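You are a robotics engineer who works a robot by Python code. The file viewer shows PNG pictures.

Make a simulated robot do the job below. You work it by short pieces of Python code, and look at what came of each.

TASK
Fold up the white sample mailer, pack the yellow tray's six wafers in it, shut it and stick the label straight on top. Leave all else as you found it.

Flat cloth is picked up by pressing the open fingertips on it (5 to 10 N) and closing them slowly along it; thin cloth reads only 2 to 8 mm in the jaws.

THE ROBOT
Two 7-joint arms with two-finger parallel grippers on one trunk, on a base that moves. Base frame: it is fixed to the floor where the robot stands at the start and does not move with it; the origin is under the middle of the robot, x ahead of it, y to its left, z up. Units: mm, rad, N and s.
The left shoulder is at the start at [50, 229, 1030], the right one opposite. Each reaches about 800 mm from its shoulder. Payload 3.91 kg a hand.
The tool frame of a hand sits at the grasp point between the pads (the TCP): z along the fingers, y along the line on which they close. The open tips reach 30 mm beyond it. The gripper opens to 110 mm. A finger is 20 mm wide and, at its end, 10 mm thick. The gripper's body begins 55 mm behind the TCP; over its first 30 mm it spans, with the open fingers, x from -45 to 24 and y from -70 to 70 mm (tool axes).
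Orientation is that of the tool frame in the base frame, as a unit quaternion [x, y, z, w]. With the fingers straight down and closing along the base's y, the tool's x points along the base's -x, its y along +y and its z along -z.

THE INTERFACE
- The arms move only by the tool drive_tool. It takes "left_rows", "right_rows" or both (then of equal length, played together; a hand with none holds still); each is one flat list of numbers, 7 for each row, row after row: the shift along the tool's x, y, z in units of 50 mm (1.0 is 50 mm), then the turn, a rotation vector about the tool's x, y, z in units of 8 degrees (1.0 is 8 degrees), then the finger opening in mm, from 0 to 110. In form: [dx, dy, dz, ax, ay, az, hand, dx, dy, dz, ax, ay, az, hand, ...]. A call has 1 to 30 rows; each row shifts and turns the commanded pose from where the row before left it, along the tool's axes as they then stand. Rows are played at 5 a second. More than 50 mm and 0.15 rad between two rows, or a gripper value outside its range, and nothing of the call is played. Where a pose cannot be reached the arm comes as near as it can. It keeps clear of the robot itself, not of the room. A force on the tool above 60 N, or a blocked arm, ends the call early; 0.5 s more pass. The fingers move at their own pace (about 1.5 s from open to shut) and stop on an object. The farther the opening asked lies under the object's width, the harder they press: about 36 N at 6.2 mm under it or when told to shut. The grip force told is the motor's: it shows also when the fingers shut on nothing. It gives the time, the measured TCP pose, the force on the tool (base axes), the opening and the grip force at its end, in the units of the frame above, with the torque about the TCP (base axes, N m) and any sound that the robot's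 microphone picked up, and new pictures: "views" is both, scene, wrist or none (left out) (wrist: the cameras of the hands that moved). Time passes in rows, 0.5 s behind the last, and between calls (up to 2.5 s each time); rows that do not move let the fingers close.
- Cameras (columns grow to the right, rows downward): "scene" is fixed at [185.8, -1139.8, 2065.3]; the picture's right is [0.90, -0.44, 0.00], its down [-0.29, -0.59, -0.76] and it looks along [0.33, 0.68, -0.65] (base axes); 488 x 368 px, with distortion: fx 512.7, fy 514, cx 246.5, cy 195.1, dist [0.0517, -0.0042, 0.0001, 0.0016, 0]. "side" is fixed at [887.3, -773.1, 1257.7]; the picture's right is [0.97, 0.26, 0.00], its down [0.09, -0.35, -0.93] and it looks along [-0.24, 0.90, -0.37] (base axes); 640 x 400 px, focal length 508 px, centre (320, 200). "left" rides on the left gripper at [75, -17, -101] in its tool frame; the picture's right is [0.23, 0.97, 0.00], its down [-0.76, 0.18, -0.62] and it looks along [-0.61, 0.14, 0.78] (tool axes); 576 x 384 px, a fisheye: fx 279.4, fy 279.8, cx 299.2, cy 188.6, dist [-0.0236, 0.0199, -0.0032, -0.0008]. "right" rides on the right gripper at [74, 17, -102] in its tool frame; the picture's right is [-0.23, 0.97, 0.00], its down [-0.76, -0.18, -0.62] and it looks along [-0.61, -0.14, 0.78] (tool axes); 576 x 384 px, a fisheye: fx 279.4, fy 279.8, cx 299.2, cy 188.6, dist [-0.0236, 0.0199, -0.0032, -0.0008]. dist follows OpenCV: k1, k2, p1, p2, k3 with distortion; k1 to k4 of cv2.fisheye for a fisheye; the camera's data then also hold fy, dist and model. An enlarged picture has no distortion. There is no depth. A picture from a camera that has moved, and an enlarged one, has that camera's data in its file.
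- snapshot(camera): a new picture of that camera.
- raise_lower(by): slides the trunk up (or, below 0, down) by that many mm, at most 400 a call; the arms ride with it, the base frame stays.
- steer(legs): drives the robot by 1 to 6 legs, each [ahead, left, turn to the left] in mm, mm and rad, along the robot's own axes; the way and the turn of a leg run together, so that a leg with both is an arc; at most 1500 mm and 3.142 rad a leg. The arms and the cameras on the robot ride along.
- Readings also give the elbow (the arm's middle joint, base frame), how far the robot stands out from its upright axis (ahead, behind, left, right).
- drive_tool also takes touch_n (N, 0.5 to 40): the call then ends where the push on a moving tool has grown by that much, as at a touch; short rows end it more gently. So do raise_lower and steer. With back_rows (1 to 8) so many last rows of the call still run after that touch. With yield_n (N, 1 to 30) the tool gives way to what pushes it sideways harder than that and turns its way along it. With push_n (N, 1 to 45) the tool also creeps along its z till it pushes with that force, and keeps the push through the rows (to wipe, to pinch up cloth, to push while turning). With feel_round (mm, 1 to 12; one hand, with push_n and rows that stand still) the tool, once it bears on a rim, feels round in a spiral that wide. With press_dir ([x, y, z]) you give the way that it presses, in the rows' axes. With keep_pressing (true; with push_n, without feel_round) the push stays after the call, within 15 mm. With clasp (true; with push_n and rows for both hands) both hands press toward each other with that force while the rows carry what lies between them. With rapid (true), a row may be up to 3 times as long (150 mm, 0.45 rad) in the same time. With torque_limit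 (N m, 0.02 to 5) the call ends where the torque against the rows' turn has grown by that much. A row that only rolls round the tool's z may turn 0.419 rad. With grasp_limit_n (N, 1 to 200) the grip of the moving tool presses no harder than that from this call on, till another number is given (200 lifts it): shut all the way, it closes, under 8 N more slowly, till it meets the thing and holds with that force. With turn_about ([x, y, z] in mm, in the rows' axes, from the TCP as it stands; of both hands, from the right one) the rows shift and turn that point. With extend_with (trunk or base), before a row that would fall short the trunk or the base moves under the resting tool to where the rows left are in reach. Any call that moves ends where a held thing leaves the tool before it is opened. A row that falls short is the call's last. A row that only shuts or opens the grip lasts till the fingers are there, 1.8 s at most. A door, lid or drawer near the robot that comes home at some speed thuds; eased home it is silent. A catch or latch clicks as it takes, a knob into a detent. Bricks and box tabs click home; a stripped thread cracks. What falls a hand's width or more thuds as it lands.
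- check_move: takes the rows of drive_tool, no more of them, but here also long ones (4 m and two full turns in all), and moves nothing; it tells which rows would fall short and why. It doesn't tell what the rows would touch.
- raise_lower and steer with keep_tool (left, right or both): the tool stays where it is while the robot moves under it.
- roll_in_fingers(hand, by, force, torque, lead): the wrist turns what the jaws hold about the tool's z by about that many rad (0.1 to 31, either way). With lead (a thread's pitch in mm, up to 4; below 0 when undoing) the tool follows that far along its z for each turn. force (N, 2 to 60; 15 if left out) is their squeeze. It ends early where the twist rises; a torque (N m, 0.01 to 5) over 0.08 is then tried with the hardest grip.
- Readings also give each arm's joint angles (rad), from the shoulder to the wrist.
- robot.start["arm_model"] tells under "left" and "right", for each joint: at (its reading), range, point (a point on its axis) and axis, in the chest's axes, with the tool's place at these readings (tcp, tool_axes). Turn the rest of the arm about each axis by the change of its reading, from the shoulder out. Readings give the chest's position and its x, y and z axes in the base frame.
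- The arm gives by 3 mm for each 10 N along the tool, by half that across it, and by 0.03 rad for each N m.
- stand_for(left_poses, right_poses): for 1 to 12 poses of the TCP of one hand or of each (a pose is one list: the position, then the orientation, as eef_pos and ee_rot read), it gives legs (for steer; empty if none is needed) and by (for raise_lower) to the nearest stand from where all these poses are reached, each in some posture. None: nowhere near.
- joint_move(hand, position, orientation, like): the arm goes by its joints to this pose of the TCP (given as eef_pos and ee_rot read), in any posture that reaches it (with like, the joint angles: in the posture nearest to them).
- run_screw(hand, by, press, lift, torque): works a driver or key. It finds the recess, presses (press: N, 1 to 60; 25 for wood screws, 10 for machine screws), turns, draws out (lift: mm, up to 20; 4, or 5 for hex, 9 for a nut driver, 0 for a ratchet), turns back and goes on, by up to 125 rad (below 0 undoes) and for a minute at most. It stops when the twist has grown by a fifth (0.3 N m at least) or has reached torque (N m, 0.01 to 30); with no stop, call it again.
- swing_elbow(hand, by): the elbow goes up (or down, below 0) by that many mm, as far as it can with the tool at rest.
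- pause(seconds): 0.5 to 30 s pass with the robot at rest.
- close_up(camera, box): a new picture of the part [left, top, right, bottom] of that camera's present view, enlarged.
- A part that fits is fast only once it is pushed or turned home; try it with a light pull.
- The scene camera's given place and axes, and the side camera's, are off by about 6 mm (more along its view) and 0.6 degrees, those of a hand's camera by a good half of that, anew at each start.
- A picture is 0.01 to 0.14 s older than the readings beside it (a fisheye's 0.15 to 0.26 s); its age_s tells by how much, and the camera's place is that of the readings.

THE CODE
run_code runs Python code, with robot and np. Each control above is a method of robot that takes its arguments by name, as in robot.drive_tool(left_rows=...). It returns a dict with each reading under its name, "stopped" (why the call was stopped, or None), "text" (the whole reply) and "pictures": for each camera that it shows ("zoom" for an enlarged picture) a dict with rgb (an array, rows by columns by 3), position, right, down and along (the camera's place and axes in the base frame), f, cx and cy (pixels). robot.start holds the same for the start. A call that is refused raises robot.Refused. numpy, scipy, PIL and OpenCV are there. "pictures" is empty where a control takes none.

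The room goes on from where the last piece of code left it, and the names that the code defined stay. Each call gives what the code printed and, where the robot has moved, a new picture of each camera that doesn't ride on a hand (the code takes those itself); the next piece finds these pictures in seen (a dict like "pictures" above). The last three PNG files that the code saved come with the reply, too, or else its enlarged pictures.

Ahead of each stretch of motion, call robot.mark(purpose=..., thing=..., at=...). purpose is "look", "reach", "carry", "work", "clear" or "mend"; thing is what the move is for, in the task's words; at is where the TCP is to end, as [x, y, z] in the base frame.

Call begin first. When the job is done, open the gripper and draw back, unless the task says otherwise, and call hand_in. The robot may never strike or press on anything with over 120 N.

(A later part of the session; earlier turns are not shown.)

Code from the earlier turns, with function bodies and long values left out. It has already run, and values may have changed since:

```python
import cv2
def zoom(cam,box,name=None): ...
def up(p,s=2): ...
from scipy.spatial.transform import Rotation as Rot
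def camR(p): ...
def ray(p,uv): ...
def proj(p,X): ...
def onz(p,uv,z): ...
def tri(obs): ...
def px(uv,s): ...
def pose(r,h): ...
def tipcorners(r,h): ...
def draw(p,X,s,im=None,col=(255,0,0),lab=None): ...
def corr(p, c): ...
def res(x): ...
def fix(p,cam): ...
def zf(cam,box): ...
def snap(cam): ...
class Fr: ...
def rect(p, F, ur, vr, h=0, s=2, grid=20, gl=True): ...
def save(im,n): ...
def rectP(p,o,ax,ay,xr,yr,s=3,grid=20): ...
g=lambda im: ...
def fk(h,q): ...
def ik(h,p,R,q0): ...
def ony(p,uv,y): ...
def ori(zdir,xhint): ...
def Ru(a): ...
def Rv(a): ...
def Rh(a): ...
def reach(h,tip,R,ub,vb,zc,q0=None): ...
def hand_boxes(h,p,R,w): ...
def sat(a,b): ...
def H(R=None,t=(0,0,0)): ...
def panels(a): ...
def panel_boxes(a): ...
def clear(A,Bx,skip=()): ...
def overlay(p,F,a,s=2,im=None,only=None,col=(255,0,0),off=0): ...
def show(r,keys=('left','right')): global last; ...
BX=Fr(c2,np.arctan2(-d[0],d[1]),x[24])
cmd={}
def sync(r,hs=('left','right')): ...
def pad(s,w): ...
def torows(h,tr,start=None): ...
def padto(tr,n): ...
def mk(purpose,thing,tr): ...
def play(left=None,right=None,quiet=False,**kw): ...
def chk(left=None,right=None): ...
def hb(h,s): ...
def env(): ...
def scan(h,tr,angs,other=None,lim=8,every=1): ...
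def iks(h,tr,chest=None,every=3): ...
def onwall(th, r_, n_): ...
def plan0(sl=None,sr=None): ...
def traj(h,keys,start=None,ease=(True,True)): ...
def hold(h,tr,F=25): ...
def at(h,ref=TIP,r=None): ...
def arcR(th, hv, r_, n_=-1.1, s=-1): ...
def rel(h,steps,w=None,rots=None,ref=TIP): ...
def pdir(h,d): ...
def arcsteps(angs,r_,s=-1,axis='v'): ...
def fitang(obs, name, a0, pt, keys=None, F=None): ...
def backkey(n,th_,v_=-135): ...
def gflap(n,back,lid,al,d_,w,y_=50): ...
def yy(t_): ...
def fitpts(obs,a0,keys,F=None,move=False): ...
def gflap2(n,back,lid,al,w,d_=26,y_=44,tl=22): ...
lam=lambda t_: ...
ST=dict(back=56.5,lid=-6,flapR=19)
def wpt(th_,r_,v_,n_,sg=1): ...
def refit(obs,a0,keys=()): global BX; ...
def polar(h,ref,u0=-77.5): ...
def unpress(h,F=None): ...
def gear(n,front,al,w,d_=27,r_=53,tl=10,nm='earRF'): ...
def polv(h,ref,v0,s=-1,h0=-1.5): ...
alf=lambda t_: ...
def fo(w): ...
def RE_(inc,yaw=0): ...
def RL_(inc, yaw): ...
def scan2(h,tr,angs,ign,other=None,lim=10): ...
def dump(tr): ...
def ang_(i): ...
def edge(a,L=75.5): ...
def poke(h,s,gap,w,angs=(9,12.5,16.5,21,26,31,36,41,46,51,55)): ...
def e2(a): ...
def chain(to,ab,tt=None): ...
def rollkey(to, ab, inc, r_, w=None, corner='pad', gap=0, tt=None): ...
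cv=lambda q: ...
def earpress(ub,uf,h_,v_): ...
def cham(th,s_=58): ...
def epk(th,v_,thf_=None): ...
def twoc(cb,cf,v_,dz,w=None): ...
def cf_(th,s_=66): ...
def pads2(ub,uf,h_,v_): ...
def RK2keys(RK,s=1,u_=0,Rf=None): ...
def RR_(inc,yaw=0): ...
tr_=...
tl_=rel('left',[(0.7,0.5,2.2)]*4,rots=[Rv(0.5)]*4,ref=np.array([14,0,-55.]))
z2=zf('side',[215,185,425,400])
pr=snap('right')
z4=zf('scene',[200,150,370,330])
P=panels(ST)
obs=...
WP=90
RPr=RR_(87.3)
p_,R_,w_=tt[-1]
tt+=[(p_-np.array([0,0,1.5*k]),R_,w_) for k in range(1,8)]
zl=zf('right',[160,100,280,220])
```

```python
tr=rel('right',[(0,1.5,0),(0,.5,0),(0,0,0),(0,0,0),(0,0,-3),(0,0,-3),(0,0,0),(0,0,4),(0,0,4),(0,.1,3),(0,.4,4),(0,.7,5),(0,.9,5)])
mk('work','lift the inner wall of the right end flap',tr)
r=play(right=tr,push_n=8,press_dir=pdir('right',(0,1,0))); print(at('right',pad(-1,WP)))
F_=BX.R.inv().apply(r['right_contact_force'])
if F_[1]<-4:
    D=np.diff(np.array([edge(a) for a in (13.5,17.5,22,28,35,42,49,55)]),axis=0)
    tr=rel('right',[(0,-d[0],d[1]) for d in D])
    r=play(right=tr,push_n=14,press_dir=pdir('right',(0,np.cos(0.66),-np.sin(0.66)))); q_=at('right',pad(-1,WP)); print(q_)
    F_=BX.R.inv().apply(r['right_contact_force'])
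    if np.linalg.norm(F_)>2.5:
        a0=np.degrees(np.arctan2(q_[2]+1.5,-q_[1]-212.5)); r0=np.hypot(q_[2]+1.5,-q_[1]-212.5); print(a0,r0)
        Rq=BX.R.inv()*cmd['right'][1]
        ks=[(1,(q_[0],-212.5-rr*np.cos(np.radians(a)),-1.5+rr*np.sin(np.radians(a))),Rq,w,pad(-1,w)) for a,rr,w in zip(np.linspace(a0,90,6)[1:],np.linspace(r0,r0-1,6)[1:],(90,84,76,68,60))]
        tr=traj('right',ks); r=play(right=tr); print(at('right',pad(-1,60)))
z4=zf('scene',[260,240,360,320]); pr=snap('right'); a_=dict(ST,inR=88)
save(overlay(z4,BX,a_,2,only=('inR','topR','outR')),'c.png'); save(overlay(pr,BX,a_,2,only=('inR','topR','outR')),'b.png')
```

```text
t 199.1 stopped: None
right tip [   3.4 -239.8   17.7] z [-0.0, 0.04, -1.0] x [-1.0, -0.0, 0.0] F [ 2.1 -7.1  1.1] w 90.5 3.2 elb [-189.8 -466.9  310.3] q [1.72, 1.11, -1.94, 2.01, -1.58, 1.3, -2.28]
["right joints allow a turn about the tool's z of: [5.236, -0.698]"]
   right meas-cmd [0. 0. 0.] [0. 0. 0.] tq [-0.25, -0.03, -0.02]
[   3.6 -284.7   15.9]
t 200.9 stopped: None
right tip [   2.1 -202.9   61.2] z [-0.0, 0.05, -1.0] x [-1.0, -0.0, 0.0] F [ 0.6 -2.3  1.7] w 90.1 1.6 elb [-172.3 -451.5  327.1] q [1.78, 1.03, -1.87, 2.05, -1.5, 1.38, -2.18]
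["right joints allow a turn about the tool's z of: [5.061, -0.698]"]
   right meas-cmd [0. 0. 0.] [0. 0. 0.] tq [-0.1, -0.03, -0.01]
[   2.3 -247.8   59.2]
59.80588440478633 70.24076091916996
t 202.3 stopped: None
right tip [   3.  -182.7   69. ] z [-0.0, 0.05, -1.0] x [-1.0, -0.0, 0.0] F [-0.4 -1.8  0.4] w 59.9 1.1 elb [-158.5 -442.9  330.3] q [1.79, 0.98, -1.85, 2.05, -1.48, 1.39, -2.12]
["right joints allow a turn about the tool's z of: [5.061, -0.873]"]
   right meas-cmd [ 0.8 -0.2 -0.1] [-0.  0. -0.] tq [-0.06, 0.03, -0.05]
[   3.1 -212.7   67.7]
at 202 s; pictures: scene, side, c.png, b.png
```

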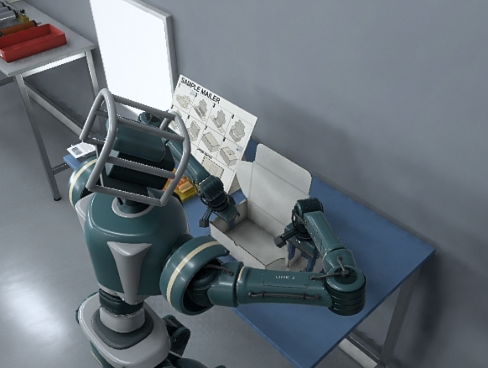

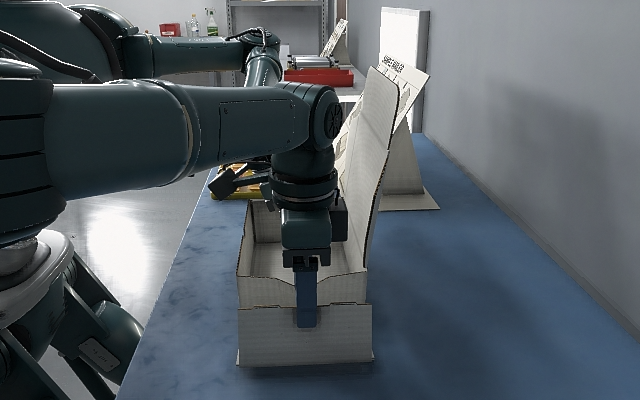

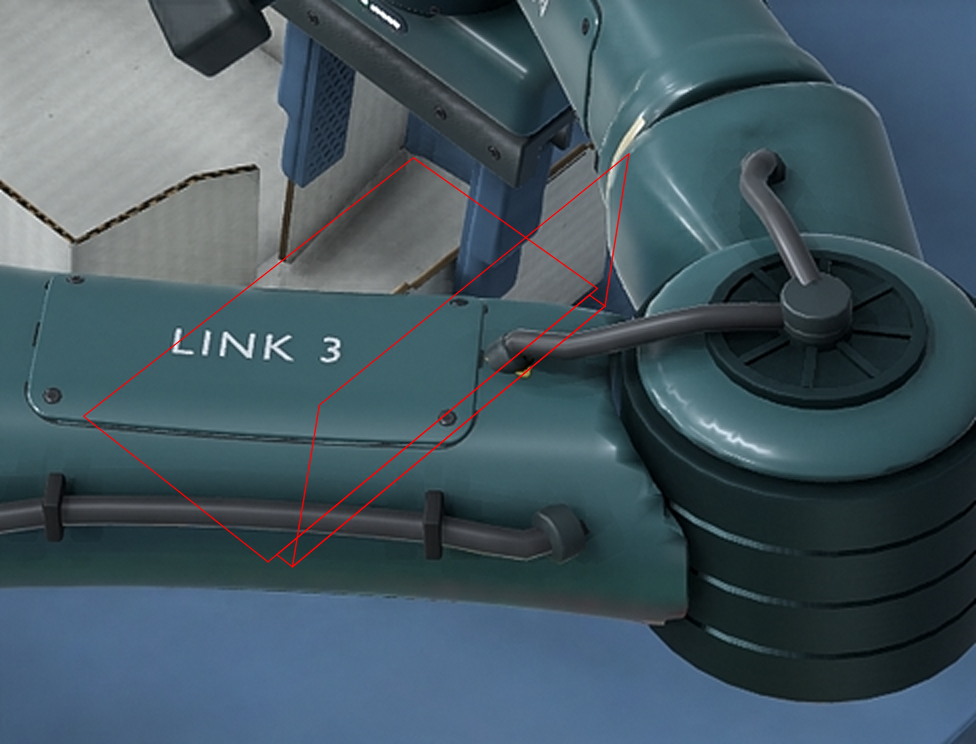

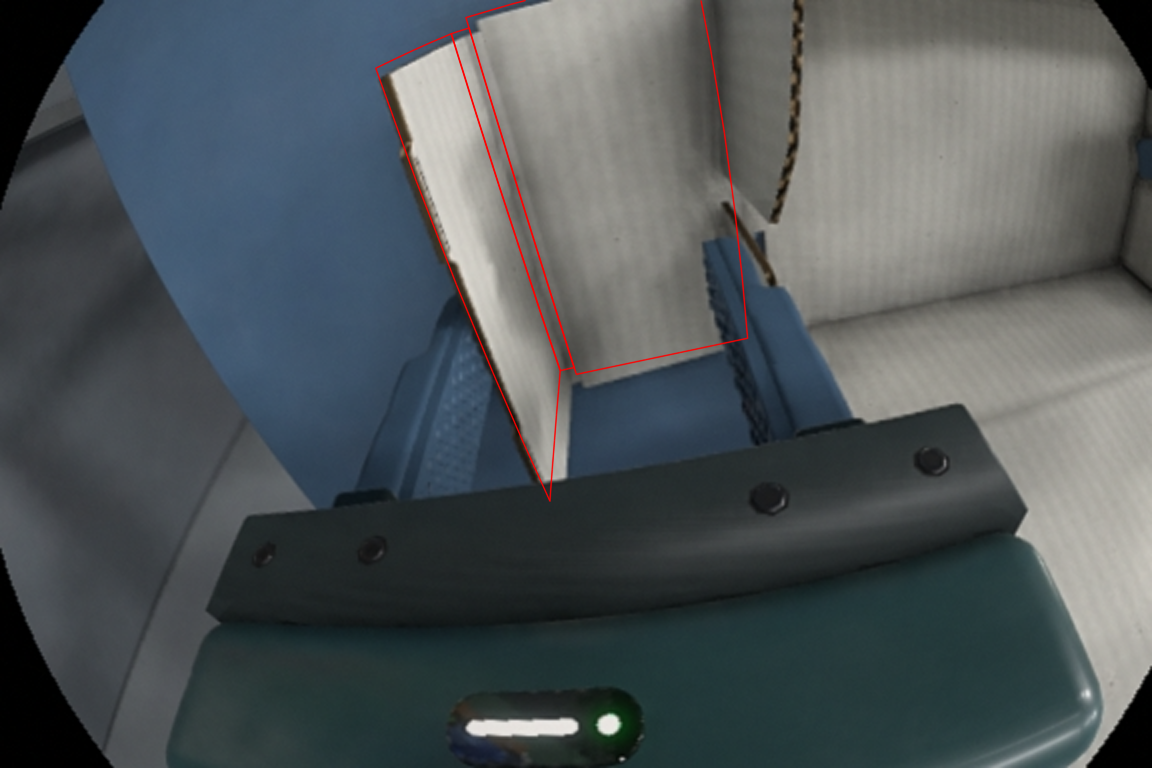

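```python
tr_=traj('right',[(3,(2,-240,73),RR_(72,-6),36),(3,(0,-292,58),RR_(53,-16),0),(2,(0,-297,32),RR_(42,-22),0)])
RKr=[(3,0,42,35,31,0,'back'),(2,16,70,33,30,0,'back'),(2,34,97,32,32,14,'back'),(2,50,122,32,42,42,'back'),(2,65,149,38,44,56,'pad')]
yw=iter([-22,-20,-15,-8,-2]); kk=RK2keys(RKr,s=-1,Rf=lambda i:RR_(i,next(yw)))
tt=traj('right',kk,start=tr_[-1]); iks('right',tr_+tt,every=2); torows('right',tr_+tt)
scan('right',tr_[2:]+tt[:3],dict(ST,topR=14,inR=21))
chk(right=tr_+tt)
```

```text
0 42 35 [242.3   9.9] 0 {'rho': 115.8, 'gap': -12.9, 'wq': 15.8}
16 70 33 [226.2  41.6] 0 {'rho': 107.8, 'gap': -15.5, 'wq': 16.2}
34 97 32 [203.9  64.8] 14 {'rho': 101.0, 'gap': -6.2, 'wq': 20.2}
50 122 32 [175.9  75.4] 42 {'rho': 84.1, 'gap': 6.9, 'wq': 34.7}
65 149 38 [140.7  78.9] 56 {'rho': 66.2, 'gap': 2.3, 'wq': 53.4}
0 [1.78, 1.08, -1.84, 2.05, -1.45, 1.34, -2.19] 0.0 elbow [-184.  -460.5  323. ]
2 [1.75, 1.29, -1.82, 2.0, -1.32, 1.27, -2.4] 0.0 elbow [-240.6 -488.   308.8]
4 [1.7, 1.48, -1.83, 1.91, -1.14, 1.14, -2.64] 0.0 elbow [-294.9 -501.9  296. ]
6 [1.62, 1.56, -1.91, 1.85, -0.91, 0.96, -2.87] 0.0 elbow [-321.6 -504.8  289.6]
8 [-0.3, 1.48, -0.05, 1.83, -0.83, 0.88, -2.97] 0.2 elbow [-333.3 -503.6  260.9]
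10 [-0.17, 1.34, -0.17, 1.88, -0.94, 0.85, -2.92] 0.0 elbow [-337.1 -495.7  217.3]
12 [-0.14, 1.36, -0.15, 1.93, -0.9, 0.87, -2.89] 0.0 elbow [-333.8 -497.5  225.1]
14 [0.04, 1.3, -0.22, 1.94, -0.95, 0.98, -2.82] 0.0 elbow [-321.2 -492.6  208.8]
16 [0.24, 1.19, -0.34, 1.93, -1.04, 1.13, -2.75] 0.0 elbow [-295.9 -480.   180.8]
18 [0.46, 1.07, -0.47, 1.96, -1.21, 1.26, -2.6] 0.0 elbow [-257.6 -462.8  162.8]
18 [0.46, 1.07, -0.47, 1.96, -1.21, 1.26, -2.6] 0.0 elbow [-257.6 -462.8  162.8]
6 [(5.2, 'f+', 'inR')]
7 [(-5.1, 'F+', 'inR'), (-0.6, 'f+', 'inR')]
8 [(-11.4, 'F+', 'inR'), (-5.3, 'f+', 'inR'), (3.2, 'F-', 'inR'), (4.4, 'f-', 'inR'), (5.3, 'f-', 'table')]
every row is in reach
at 202 s; pictures: scene, side
```

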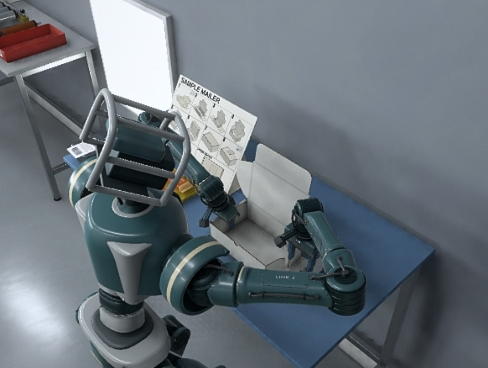

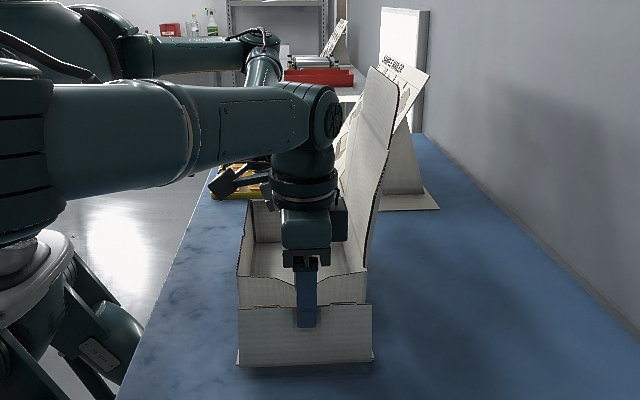

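```python
Rz=lambda a:Rot.from_euler('z',a,degrees=True)
tr_=traj('right',[(3,(2,-240,73),RR_(72,-4)*Rz(4),36),(3,(3,-292,58),RR_(54,-12)*Rz(12),0),(2,(4,-298,33),RR_(43,-16)*Rz(17),0)])
RKr=[(3,0,44,37,34,0,'back'),(2,16,70,35,32,0,'back'),(2,34,97,33,33,14,'back'),(2,50,122,33,42,42,'back'),(2,65,149,38,44,56,'pad')]
yw=iter([(-16,20),(-15,19),(-12,15),(-6,8),(-1,1)])
def Rf(i): a,b=next(yw); return RR_(i,a)*Rz(b)
kk=RK2keys(RKr,s=-1,u_=3,Rf=Rf); kk[0]=(3,np.array(kk[0][1])+(0,-2,0.5),kk[0][2],0)
tt=traj('right',kk,start=tr_[-1]); iks('right',tr_+tt,every=2); torows('right',tr_+tt)
scan('right',tr_[2:]+tt[:4],dict(ST,topR=14,inR=21))
```

```text
0 44 37 [244.   13.1] 0 {'rho': 117.5, 'gap': -16.1, 'wq': 20.1}
16 70 35 [227.2  43.7] 0 {'rho': 109.3, 'gap': -17.2, 'wq': 18.2}
34 97 33 [204.  66.] 14 {'rho': 101.8, 'gap': -7.1, 'wq': 21.1}
50 122 33 [176.4  75.7] 42 {'rho': 85.0, 'gap': 7.2, 'wq': 34.5}
65 149 38 [140.7  78.9] 56 {'rho': 66.2, 'gap': 2.3, 'wq': 53.4}
0 [1.78, 1.08, -1.84, 2.05, -1.44, 1.35, -2.18] 0.0 elbow [-183.4 -460.1  323.1]
2 [1.75, 1.29, -1.82, 1.99, -1.32, 1.27, -2.37] 0.0 elbow [-238.8 -487.4  309.1]
4 [1.69, 1.44, -1.83, 1.88, -1.12, 1.17, -2.53] 0.0 elbow [-285.1 -500.2  297.2]
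6 [1.61, 1.51, -1.88, 1.79, -0.89, 1.04, -2.69] 0.0 elbow [-305.6 -503.3  290.4]
8 [1.53, 1.51, -1.93, 1.76, -0.7, 0.93, -2.8] 0.0 elbow [-305.4 -503.2  286.6]
10 [1.47, 1.46, -1.95, 1.81, -0.61, 0.8, -2.84] 0.0 elbow [-292.3 -501.2  282.5]
12 [1.51, 1.48, -1.92, 1.87, -0.62, 0.82, -2.78] 0.0 elbow [-296.  -501.9  285.5]
14 [1.54, 1.45, -1.89, 1.91, -0.61, 0.84, -2.82] 0.0 elbow [-287.8 -500.6  286.9]
16 [1.55, 1.37, -1.87, 1.9, -0.62, 0.88, -2.93] 0.0 elbow [-263.5 -495.2  287.2]
18 [1.6, 1.26, -1.87, 1.93, -0.74, 0.88, -2.9] 0.0 elbow [-231.2 -484.8  292.4]
18 [1.6, 1.26, -1.87, 1.93, -0.74, 0.88, -2.9] 0.0 elbow [-231.2 -484.8  292.4]
6 [(3.8, 'f+', 'inR')]
7 [(-2.8, 'f+', 'inR'), (1.3, 'F+', 'inR'), (4.9, 'F-', 'inR'), (5.9, 'f-', 'inR')]
8 [(-14.0, 'F+', 'inR'), (-8.4, 'f+', 'inR'), (-1.5, 'F-', 'inR'), (0.4, 'f-', 'inR'), (6.9, 'f-', 'table')]
9 [(-12.3, 'F-', 'inR'), (-8.0, 'f-', 'inR'), (0.8, 'f+', 'inR'), (0.9, 'F+', 'inR')]
at 202 s; pictures: none, as the robot has not moved
```

```python
mk('reach','right end flap, from behind its inner wall',tr_)
r=play(right=tr_); print(BX.R.inv().apply(r['left_contact_force']))
pr=snap('right'); a_=dict(ST,topR=14,inR=21); z4=zf('scene',[240,220,380,340]); z2=zf('side',[215,240,425,400])
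save(overlay(z4,BX,a_,2,only=('inR','topR','outR')),'c.png'); save(overlay(pr,BX,a_,2,only=('inR','topR','outR')),'b.png'); save(overlay(z2,BX,a_,2,only=('inR','topR','outR')),'a.png')
```

```text
t 205.0 stopped: None
right tip [   2.4 -296.3   30. ] z [0.2, 0.71, -0.68] x [-0.86, 0.46, 0.22] F [-0.4 -0.2 -0.6] w 0.1 28.1 elb [-309.3 -502.2  288. ] q [1.48, 1.52, -1.84, 1.75, -0.75, 0.97, -2.78]
["right joints allow a turn about the tool's z of: [5.76, -0.175]"]
   right meas-cmd [-1.6  1.6 -3.1] [ 0.2  0.1 -0.1] tq [-0.01, 0.0, 0.01]
[0.1 1.3 6.2]
at 205 s; pictures: scene, side, c.png, b.png, a.png
```

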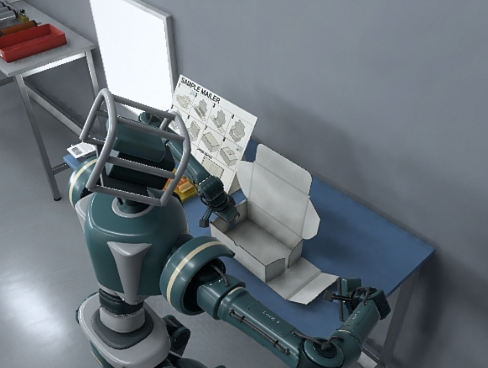

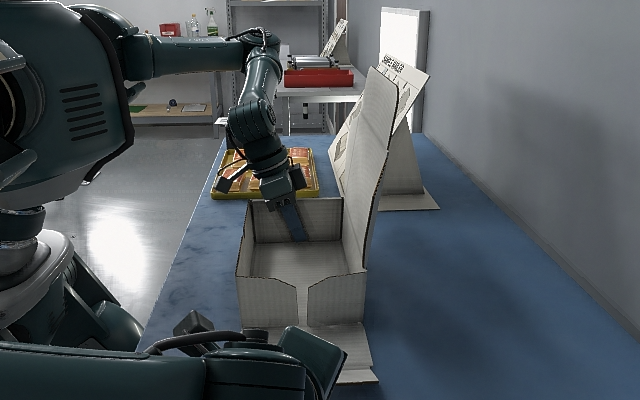

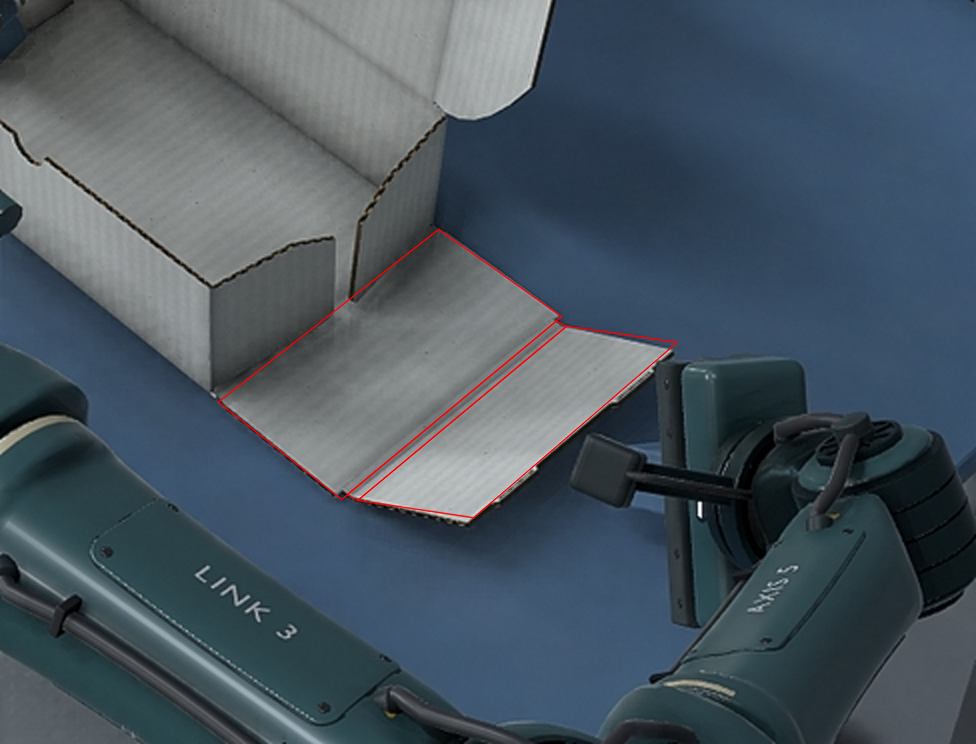

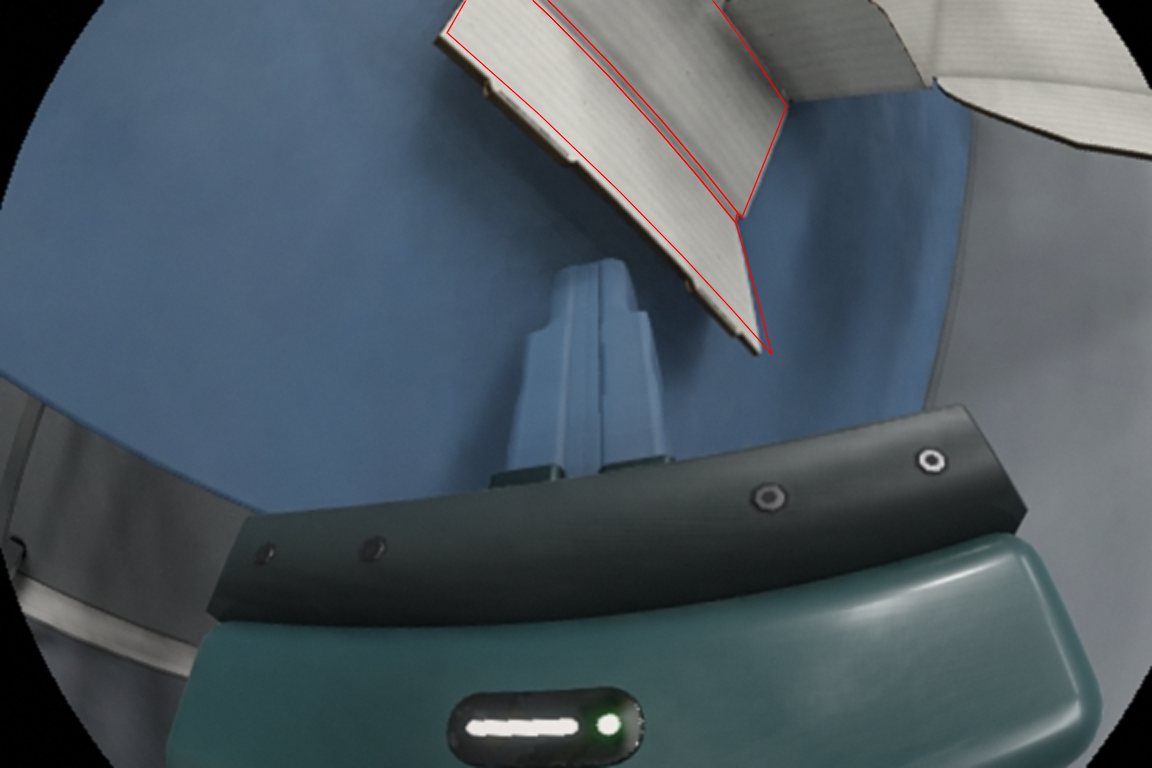

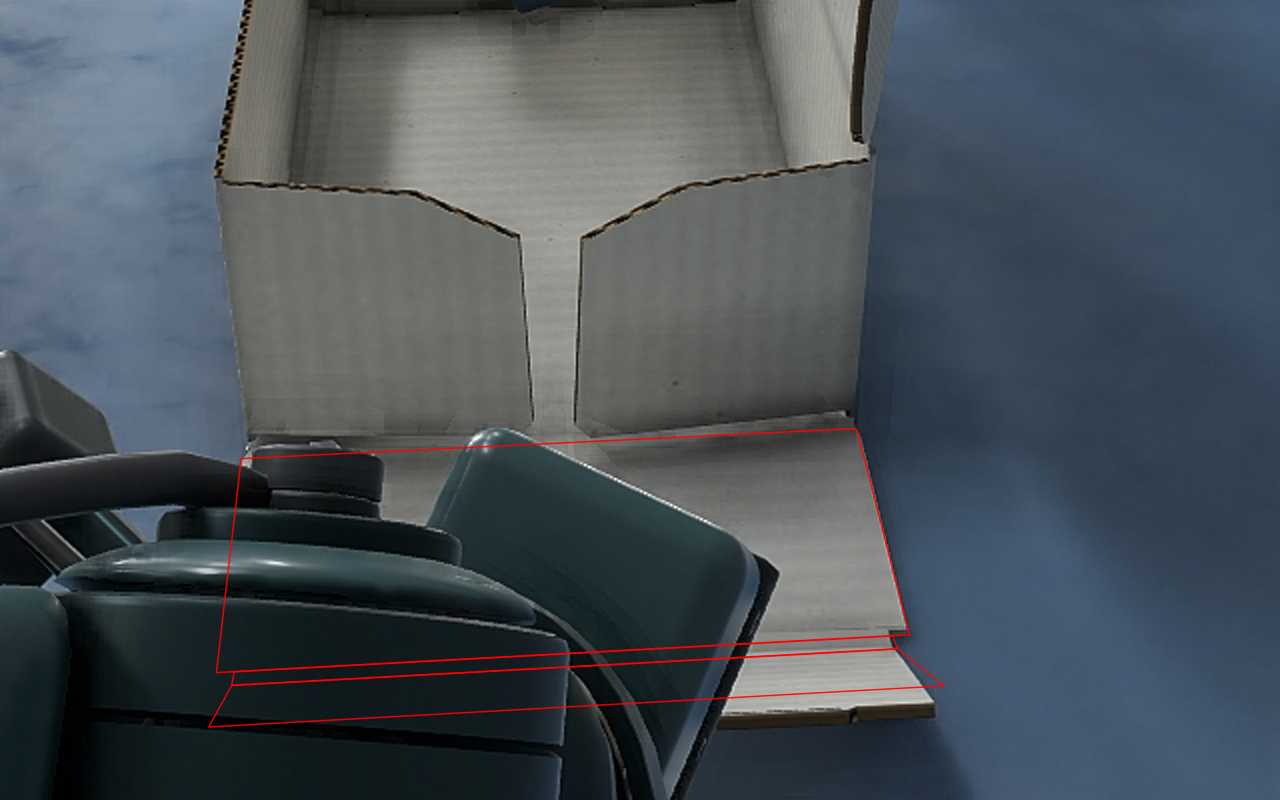

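```python
ST.update(topR=10,inR=20)
RKr=[(2,16,82,31,33,20,'back'),(2,32,104,23,33,56,'back'),(2,46,121,22,37,56,'back'),(2,58,139,29,46,56,'back'),(2,68,154,39,44,56,'pad')]
im=np.full((700,1000,3),255,np.uint8); S=4; cv=lambda q:(int((q[0]-60)*S),int(660-q[1]*S))
for j,(n,to,ab,inc,r_,w,cn) in enumerate(RKr):
    c_,w_,inf=rollkey(to,ab,inc,r_,w,cn); U=c_-(w_/2+5)*e2(270+inc); Lp=c_+w_/2*e2(270+inc); A,B,C,D=chain(28,110)
    print(to,ab,inc,np.round(c_,1),inf,'jam: r',np.round(np.linalg.norm(U-C)),'lower rho,gap',np.round([(Lp-A)@e2(28),(Lp-A)@e2(-62)-1.5]))
    col=tuple(int(x*.8) for x in cv2.applyColorMap(np.uint8([[j*50]]),cv2.COLORMAP_JET)[0,0])
    cv2.polylines(im,[np.int32([cv(q) for q in chain(to,ab)])],False,col,3,cv2.LINE_AA)
    for s in(1,-1):
        q=[c_+s*(w_/2+a)*e2(270+inc)+b*e2(inc) for a,b in((0,40),(0,0),(10,0),(10,30))]
        cv2.polylines(im,[np.int32([cv(x) for x in q])],False,col,1,cv2.LINE_AA)
cv2.polylines(im,[np.int32([cv(q) for q in chain(28,115)])],False,(0,0,0),2,cv2.LINE_AA); cv2.line(im,cv((60,-3)),cv((310,-3)),(0,0,0),1)
save(im,'a.png')
```

```text
16 82 31 [225.2  38.6] {'rho': np.float64(108.5), 'gap': np.float64(-3.2), 'wq': np.float64(23.3)} jam: r 20.0 lower rho,gap [106.  19.]
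32 104 23 [206.8  42.7] {'rho': np.float64(87.1), 'gap': np.float64(31.2), 'wq': np.float64(24.4)} jam: r 33.0 lower rho,gap [89. 25.]
46 121 22 [181.2  58.7] {'rho': np.float64(69.9), 'gap': np.float64(21.6), 'wq': np.float64(32.3)} jam: r 58.0 lower rho,gap [74. -1.]
58 139 29 [154.6  70.4] {'rho': np.float64(62.3), 'gap': np.float64(8.8), 'wq': np.float64(46.0)} jam: r 85.0 lower rho,gap [ 59. -24.]
68 154 39 [134.8  77.6] {'rho': np.float64(62.9), 'gap': np.float64(1.1), 'wq': np.float64(54.8)} jam: r 107.0 lower rho,gap [ 50. -40.]
at 205 s; pictures: a.png
```

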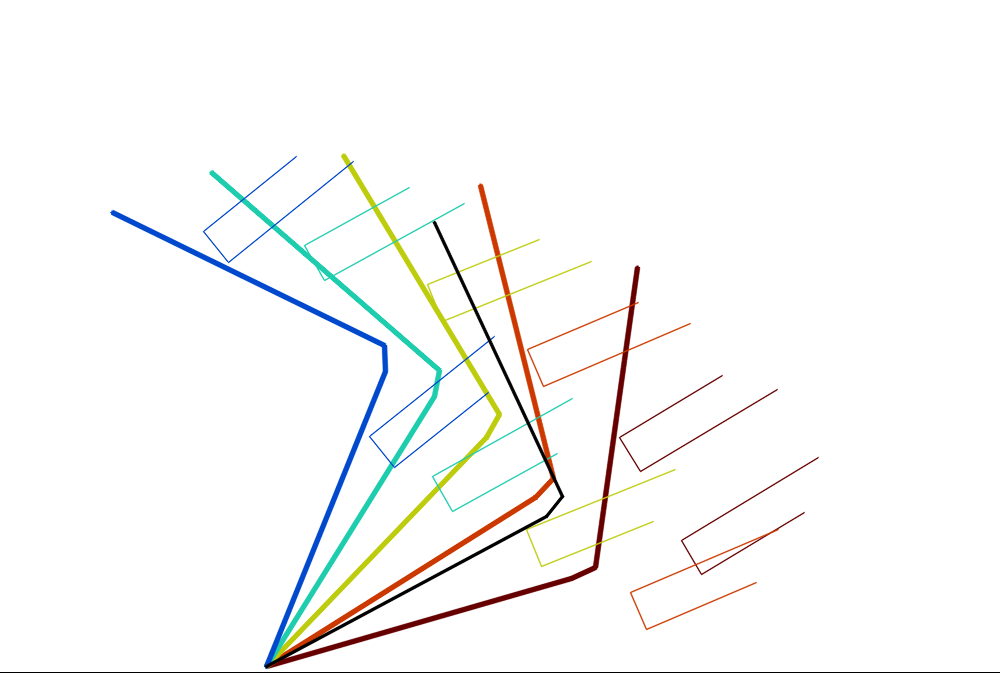

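```python
sync(last,['right']); cmd['right']=(cmd['right'][0],cmd['right'][1],0.)
Rs=RR_(35,-16)*Rz(22)
tr_=traj('right',[(3,(3,-282,17),RR_(37,-16)*Rz(21),0)],ease=(True,False))
ts_=traj('right',[(2,(3,-262,22),Rs,0),(2,(3,-247,25.5),Rs,0),(2,(3,-235,24),Rs,0)],start=tr_[-1],ease=(False,True))
yw=iter([(-16,26),(-16,30),(-14,30),(-9,20),(-4,10)])
kk=RK2keys(RKr,s=-1,u_=3,Rf=Rf); kk=[(n,p,R,{20:20,56:60}[w]) for n,p,R,w in kk]
tt=traj('right',kk,start=ts_[-1]); iks('right',tr_+ts_+tt,every=2); torows('right',tr_+ts_+tt)
print([clear(hb('right',s),env())[:1] for s in (tr_+ts_+tt)[::2]])
tl_=rel('left',[(0,0,-3)]*3)
mk('work','roll the right end of the mailer up',tt)
r=play(left=tl_,right=tr_)
r=play(right=ts_,touch_n=14); print(BX.R.inv().apply(r['left_contact_force']))
pr=snap('right'); a_=dict(ST,outR=3,topR=24,inR=33); z4=zf('scene',[240,220,380,340])
save(overlay(z4,BX,a_,2,only=('inR','topR','outR')),'c.png'); save(overlay(pr,BX,a_,2,only=('inR','topR','outR')),'b.png')
```

```text
16 82 31 [225.2  38.6] 20 {'rho': 108.5, 'gap': -3.2, 'wq': 23.3}
32 104 23 [206.8  42.7] 56 {'rho': 87.1, 'gap': 31.2, 'wq': 24.4}
46 121 22 [181.2  58.7] 56 {'rho': 69.9, 'gap': 21.6, 'wq': 32.3}
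58 139 29 [154.6  70.4] 56 {'rho': 62.3, 'gap': 8.8, 'wq': 46.0}
68 154 39 [134.8  77.6] 56 {'rho': 62.9, 'gap': 1.1, 'wq': 54.8}
0 [1.46, 1.52, -1.85, 1.74, -0.69, 0.95, -2.81] 0.0 elbow [-308.2 -503.6  285.5]
2 [1.42, 1.49, -1.88, 1.72, -0.58, 0.91, -2.88] 0.0 elbow [-302.  -502.7  282.5]
4 [1.41, 1.49, -1.88, 1.77, -0.55, 0.87, -2.86] 0.0 elbow [-300.  -502.4  281.9]
6 [1.42, 1.48, -1.88, 1.81, -0.58, 0.83, -2.82] 0.0 elbow [-298.  -502.1  282. ]
8 [1.42, 1.47, -1.88, 1.84, -0.59, 0.79, -2.8] 0.0 elbow [-294.2 -501.5  281.2]
10 [1.41, 1.47, -1.87, 1.85, -0.5, 0.79, -2.79] 0.0 elbow [-296.5 -501.9  281.5]
12 [1.34, 1.45, -1.87, 1.84, -0.27, 0.78, -2.93] 0.0 elbow [-289.4 -500.4  276.1]
14 [1.36, 1.42, -1.86, 1.89, -0.29, 0.76, -2.88] 0.0 elbow [-281.4 -499.   276.3]
16 [1.48, 1.36, -1.86, 1.94, -0.54, 0.76, -2.77] 0.0 elbow [-261.5 -494.5  281.7]
18 [1.61, 1.27, -1.88, 1.98, -0.81, 0.82, -2.64] 0.0 elbow [-233.6 -485.8  293.1]
18 [1.61, 1.27, -1.88, 1.98, -0.81, 0.82, -2.64] 0.0 elbow [-233.6 -485.8  293.1]
[[(21.0, 'f-', 'table')], [(10.3, 'f-', 'table')], [(14.9, 'f-', 'table')], [(18.4, 'f-', 'table')], [(16.9, 'f-', 'table')], [(23.0, 'f-', 'table')], [(9.8, 'f-', 'table')], [(25.5, 'f-', 'table')], [(38.1, 'f-', 'table')], [(49.2, 'f-', 'table')]]
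t 206.0 stopped: None
left tip [ 10.4 123.8   6.2] z [0.34, -0.0, -0.94] x [-0.94, 0.01, -0.34] F [ 1.3  8.1 24.9] w 9.6 7.4 elb [-65.  407.4 289.4] q [1.56, 0.56, -1.86, 2.16, -2.1, 1.37, -1.42]
right tip [   3.8 -282.8   18.9] z [0.22, 0.77, -0.6] x [-0.84, 0.46, 0.29] F [ 0.6 -0.8  0.7] w 0.1 27.4 elb [-300.  -506.   283.1] q [1.41, 1.49, -1.87, 1.72, -0.58, 0.91, -2.88]
["left joints allow a turn about the tool's z of: [1.92, -5.061]", "right joints allow a turn about the tool's z of: [5.934, 0.0]"]
   left meas-cmd [-3.3 -2.  23.3] [-1.4  2.1 -0.7] tq [0.02, 0.72, -0.16]
   right meas-cmd [ 0.9 -0.8  2. ] [-0.   0.2  0.1] tq [-0.02, 0.02, 0.02]
t 208.3 stopped: None
right tip [   2.2 -235.3   28.6] z [0.23, 0.79, -0.57] x [-0.83, 0.46, 0.31] F [ 1.6 -2.3  0.9] w 0.1 28.1 elb [-294.8 -501.4  281.1] q [1.4, 1.48, -1.85, 1.84, -0.59, 0.8, -2.79]
["right joints allow a turn about the tool's z of: [5.934, -0.175]"]
   right meas-cmd [-0.8 -0.3  4.5] [ 0.2  0.1 -0. ] tq [0.01, -0.0, -0.01]
[ 0.1  9.1 24.2]
at 208 s; pictures: scene, side, c.png, b.png
```

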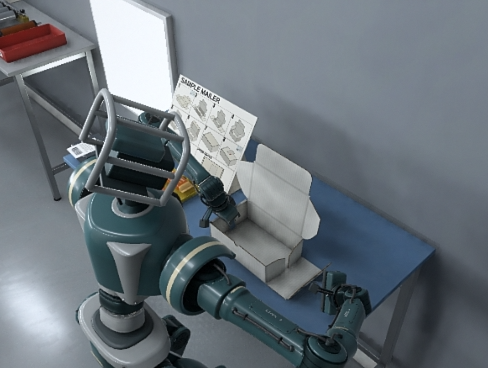

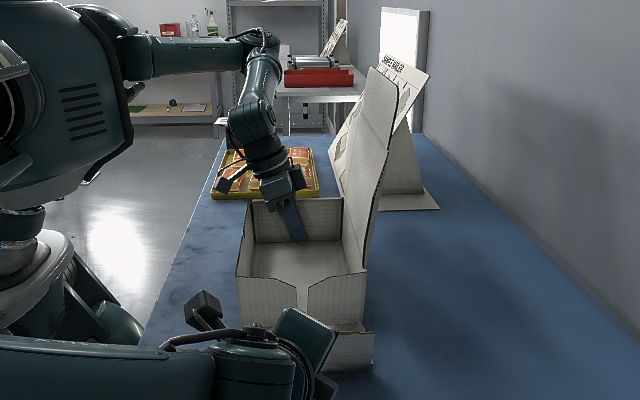

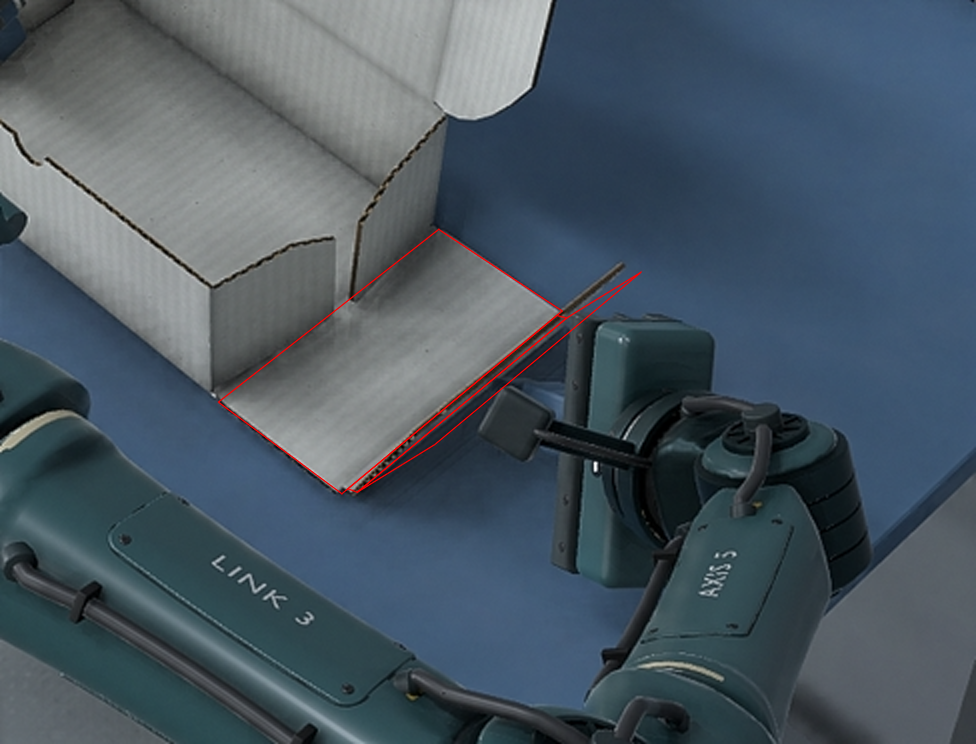

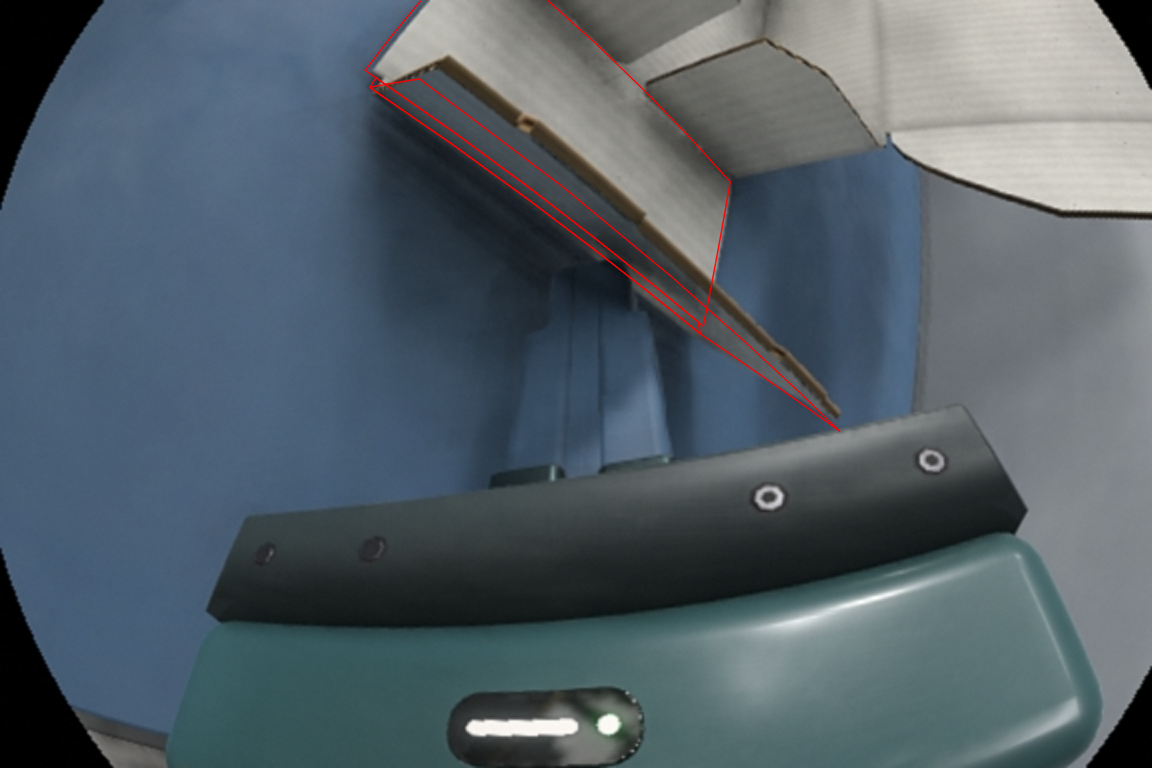

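```python
p_,R_,w_=cmd['right']; cmd['right']=(p_+np.array([0,0,3.5]),R_,w_)
tt=traj('right',kk[:3])
r=play(right=tt); print(BX.R.inv().apply(r['left_contact_force']))
pr=snap('right'); a_=dict(ST,outR=46,topR=30,inR=45); z4=zf('scene',[240,220,380,340]); z2=zf('side',[215,220,425,380])
save(overlay(z4,BX,a_,2,only=('inR','topR','outR')),'c.png'); save(overlay(pr,BX,a_,2,only=('inR','topR','outR')),'b.png'); save(overlay(z2,BX,a_,2,only=('inR','topR','outR')),'a.png')
```

```text
t 210.0 stopped: None
right tip [   4.1 -185.9   59.4] z [0.23, 0.9, -0.37] x [-0.79, 0.39, 0.46] F [ -0.4 -10.8   0.8] w 60.1 0.1 elb [-278.5 -499.6  278.2] q [1.38, 1.42, -1.88, 1.88, -0.26, 0.76, -2.91]
["right joints allow a turn about the tool's z of: [6.109, -0.175]"]
   right meas-cmd [ 0.8 -4.7  0.4] [ 0.5 -0.2 -0.5] tq [0.24, 0.04, -0.17]
[ 0.3  8.6 23.5]
at 210 s; pictures: scene, side, c.png, b.png, a.png
```

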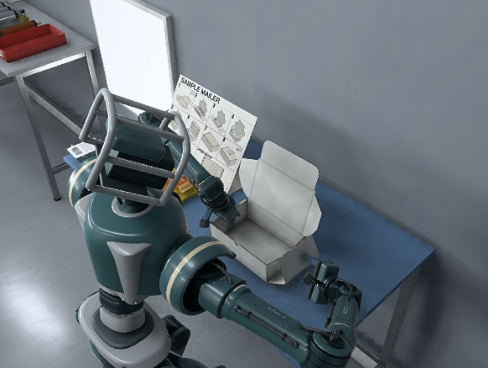

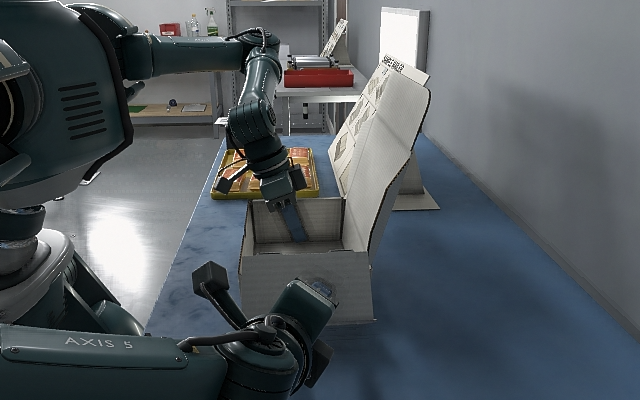

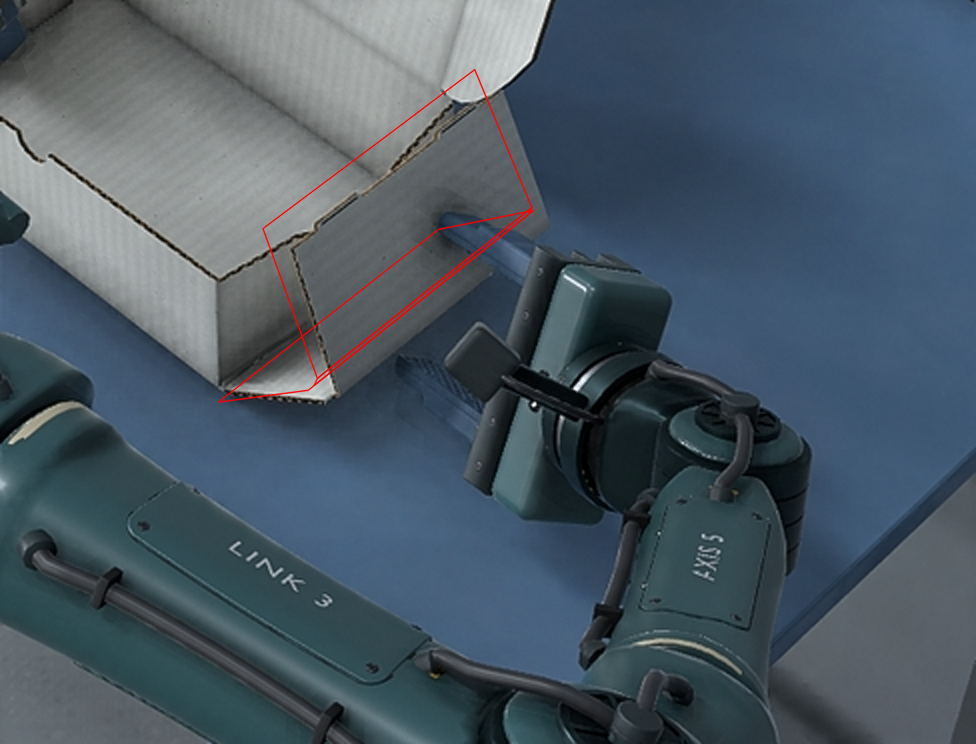

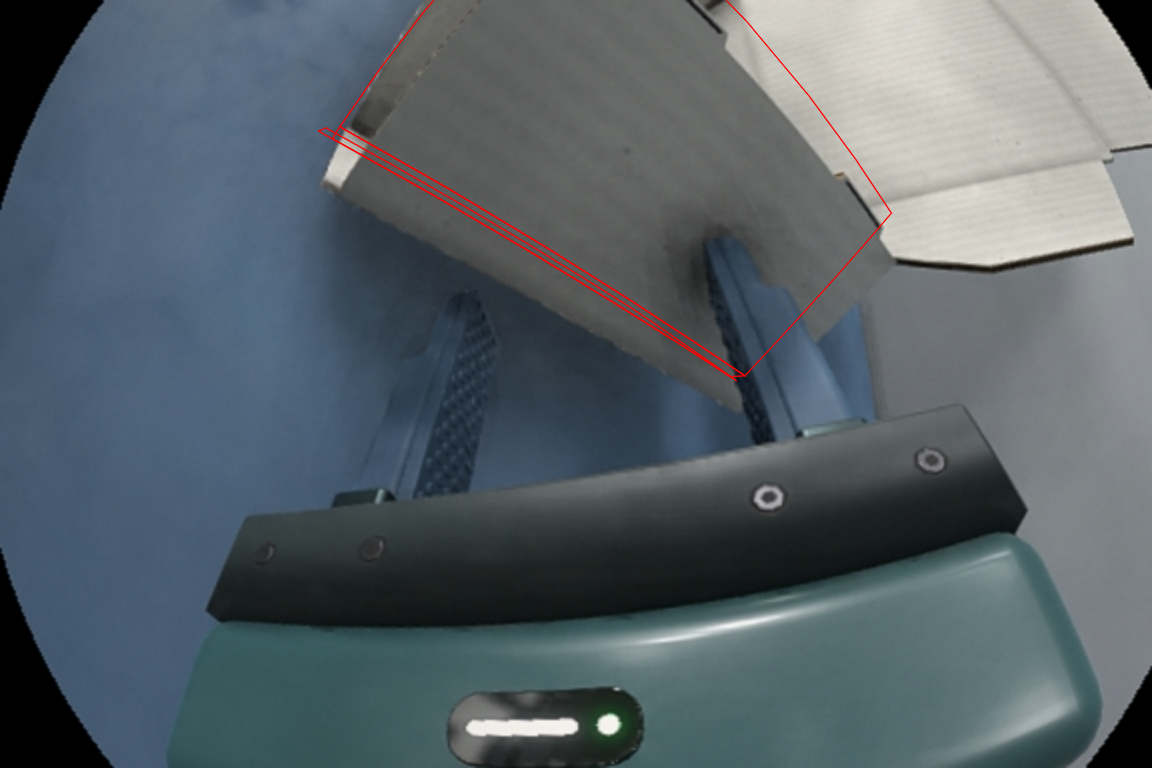

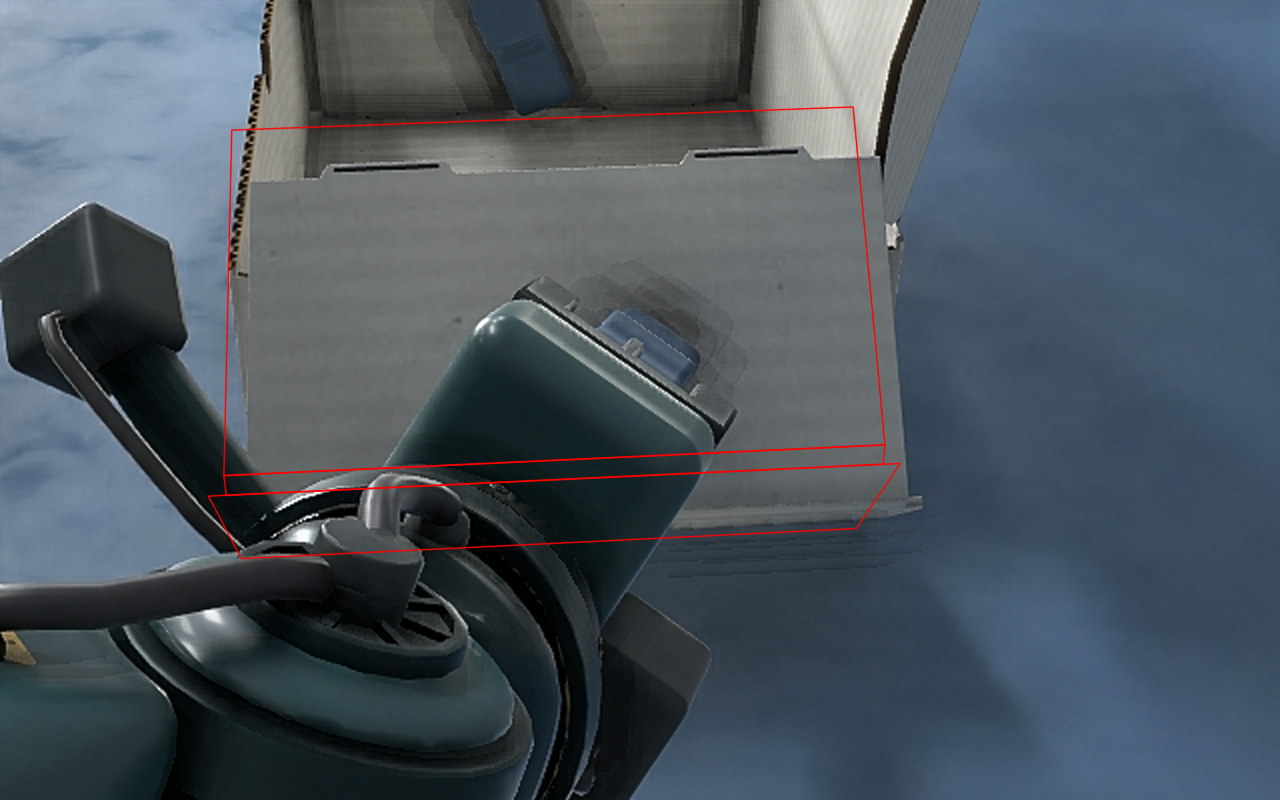

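```python
z2=zf('side',[335,215,395,275]); z3=zf('right',[380,70,520,170]); z4=zf('scene',[290,215,335,255])
save(g(up(z2,2)),'a.png'); save(up(z3,2),'b.png'); save(g(up(z4,2)),'c.png')
```

```text
at 210 s; pictures: a.png, b.png, c.png
```

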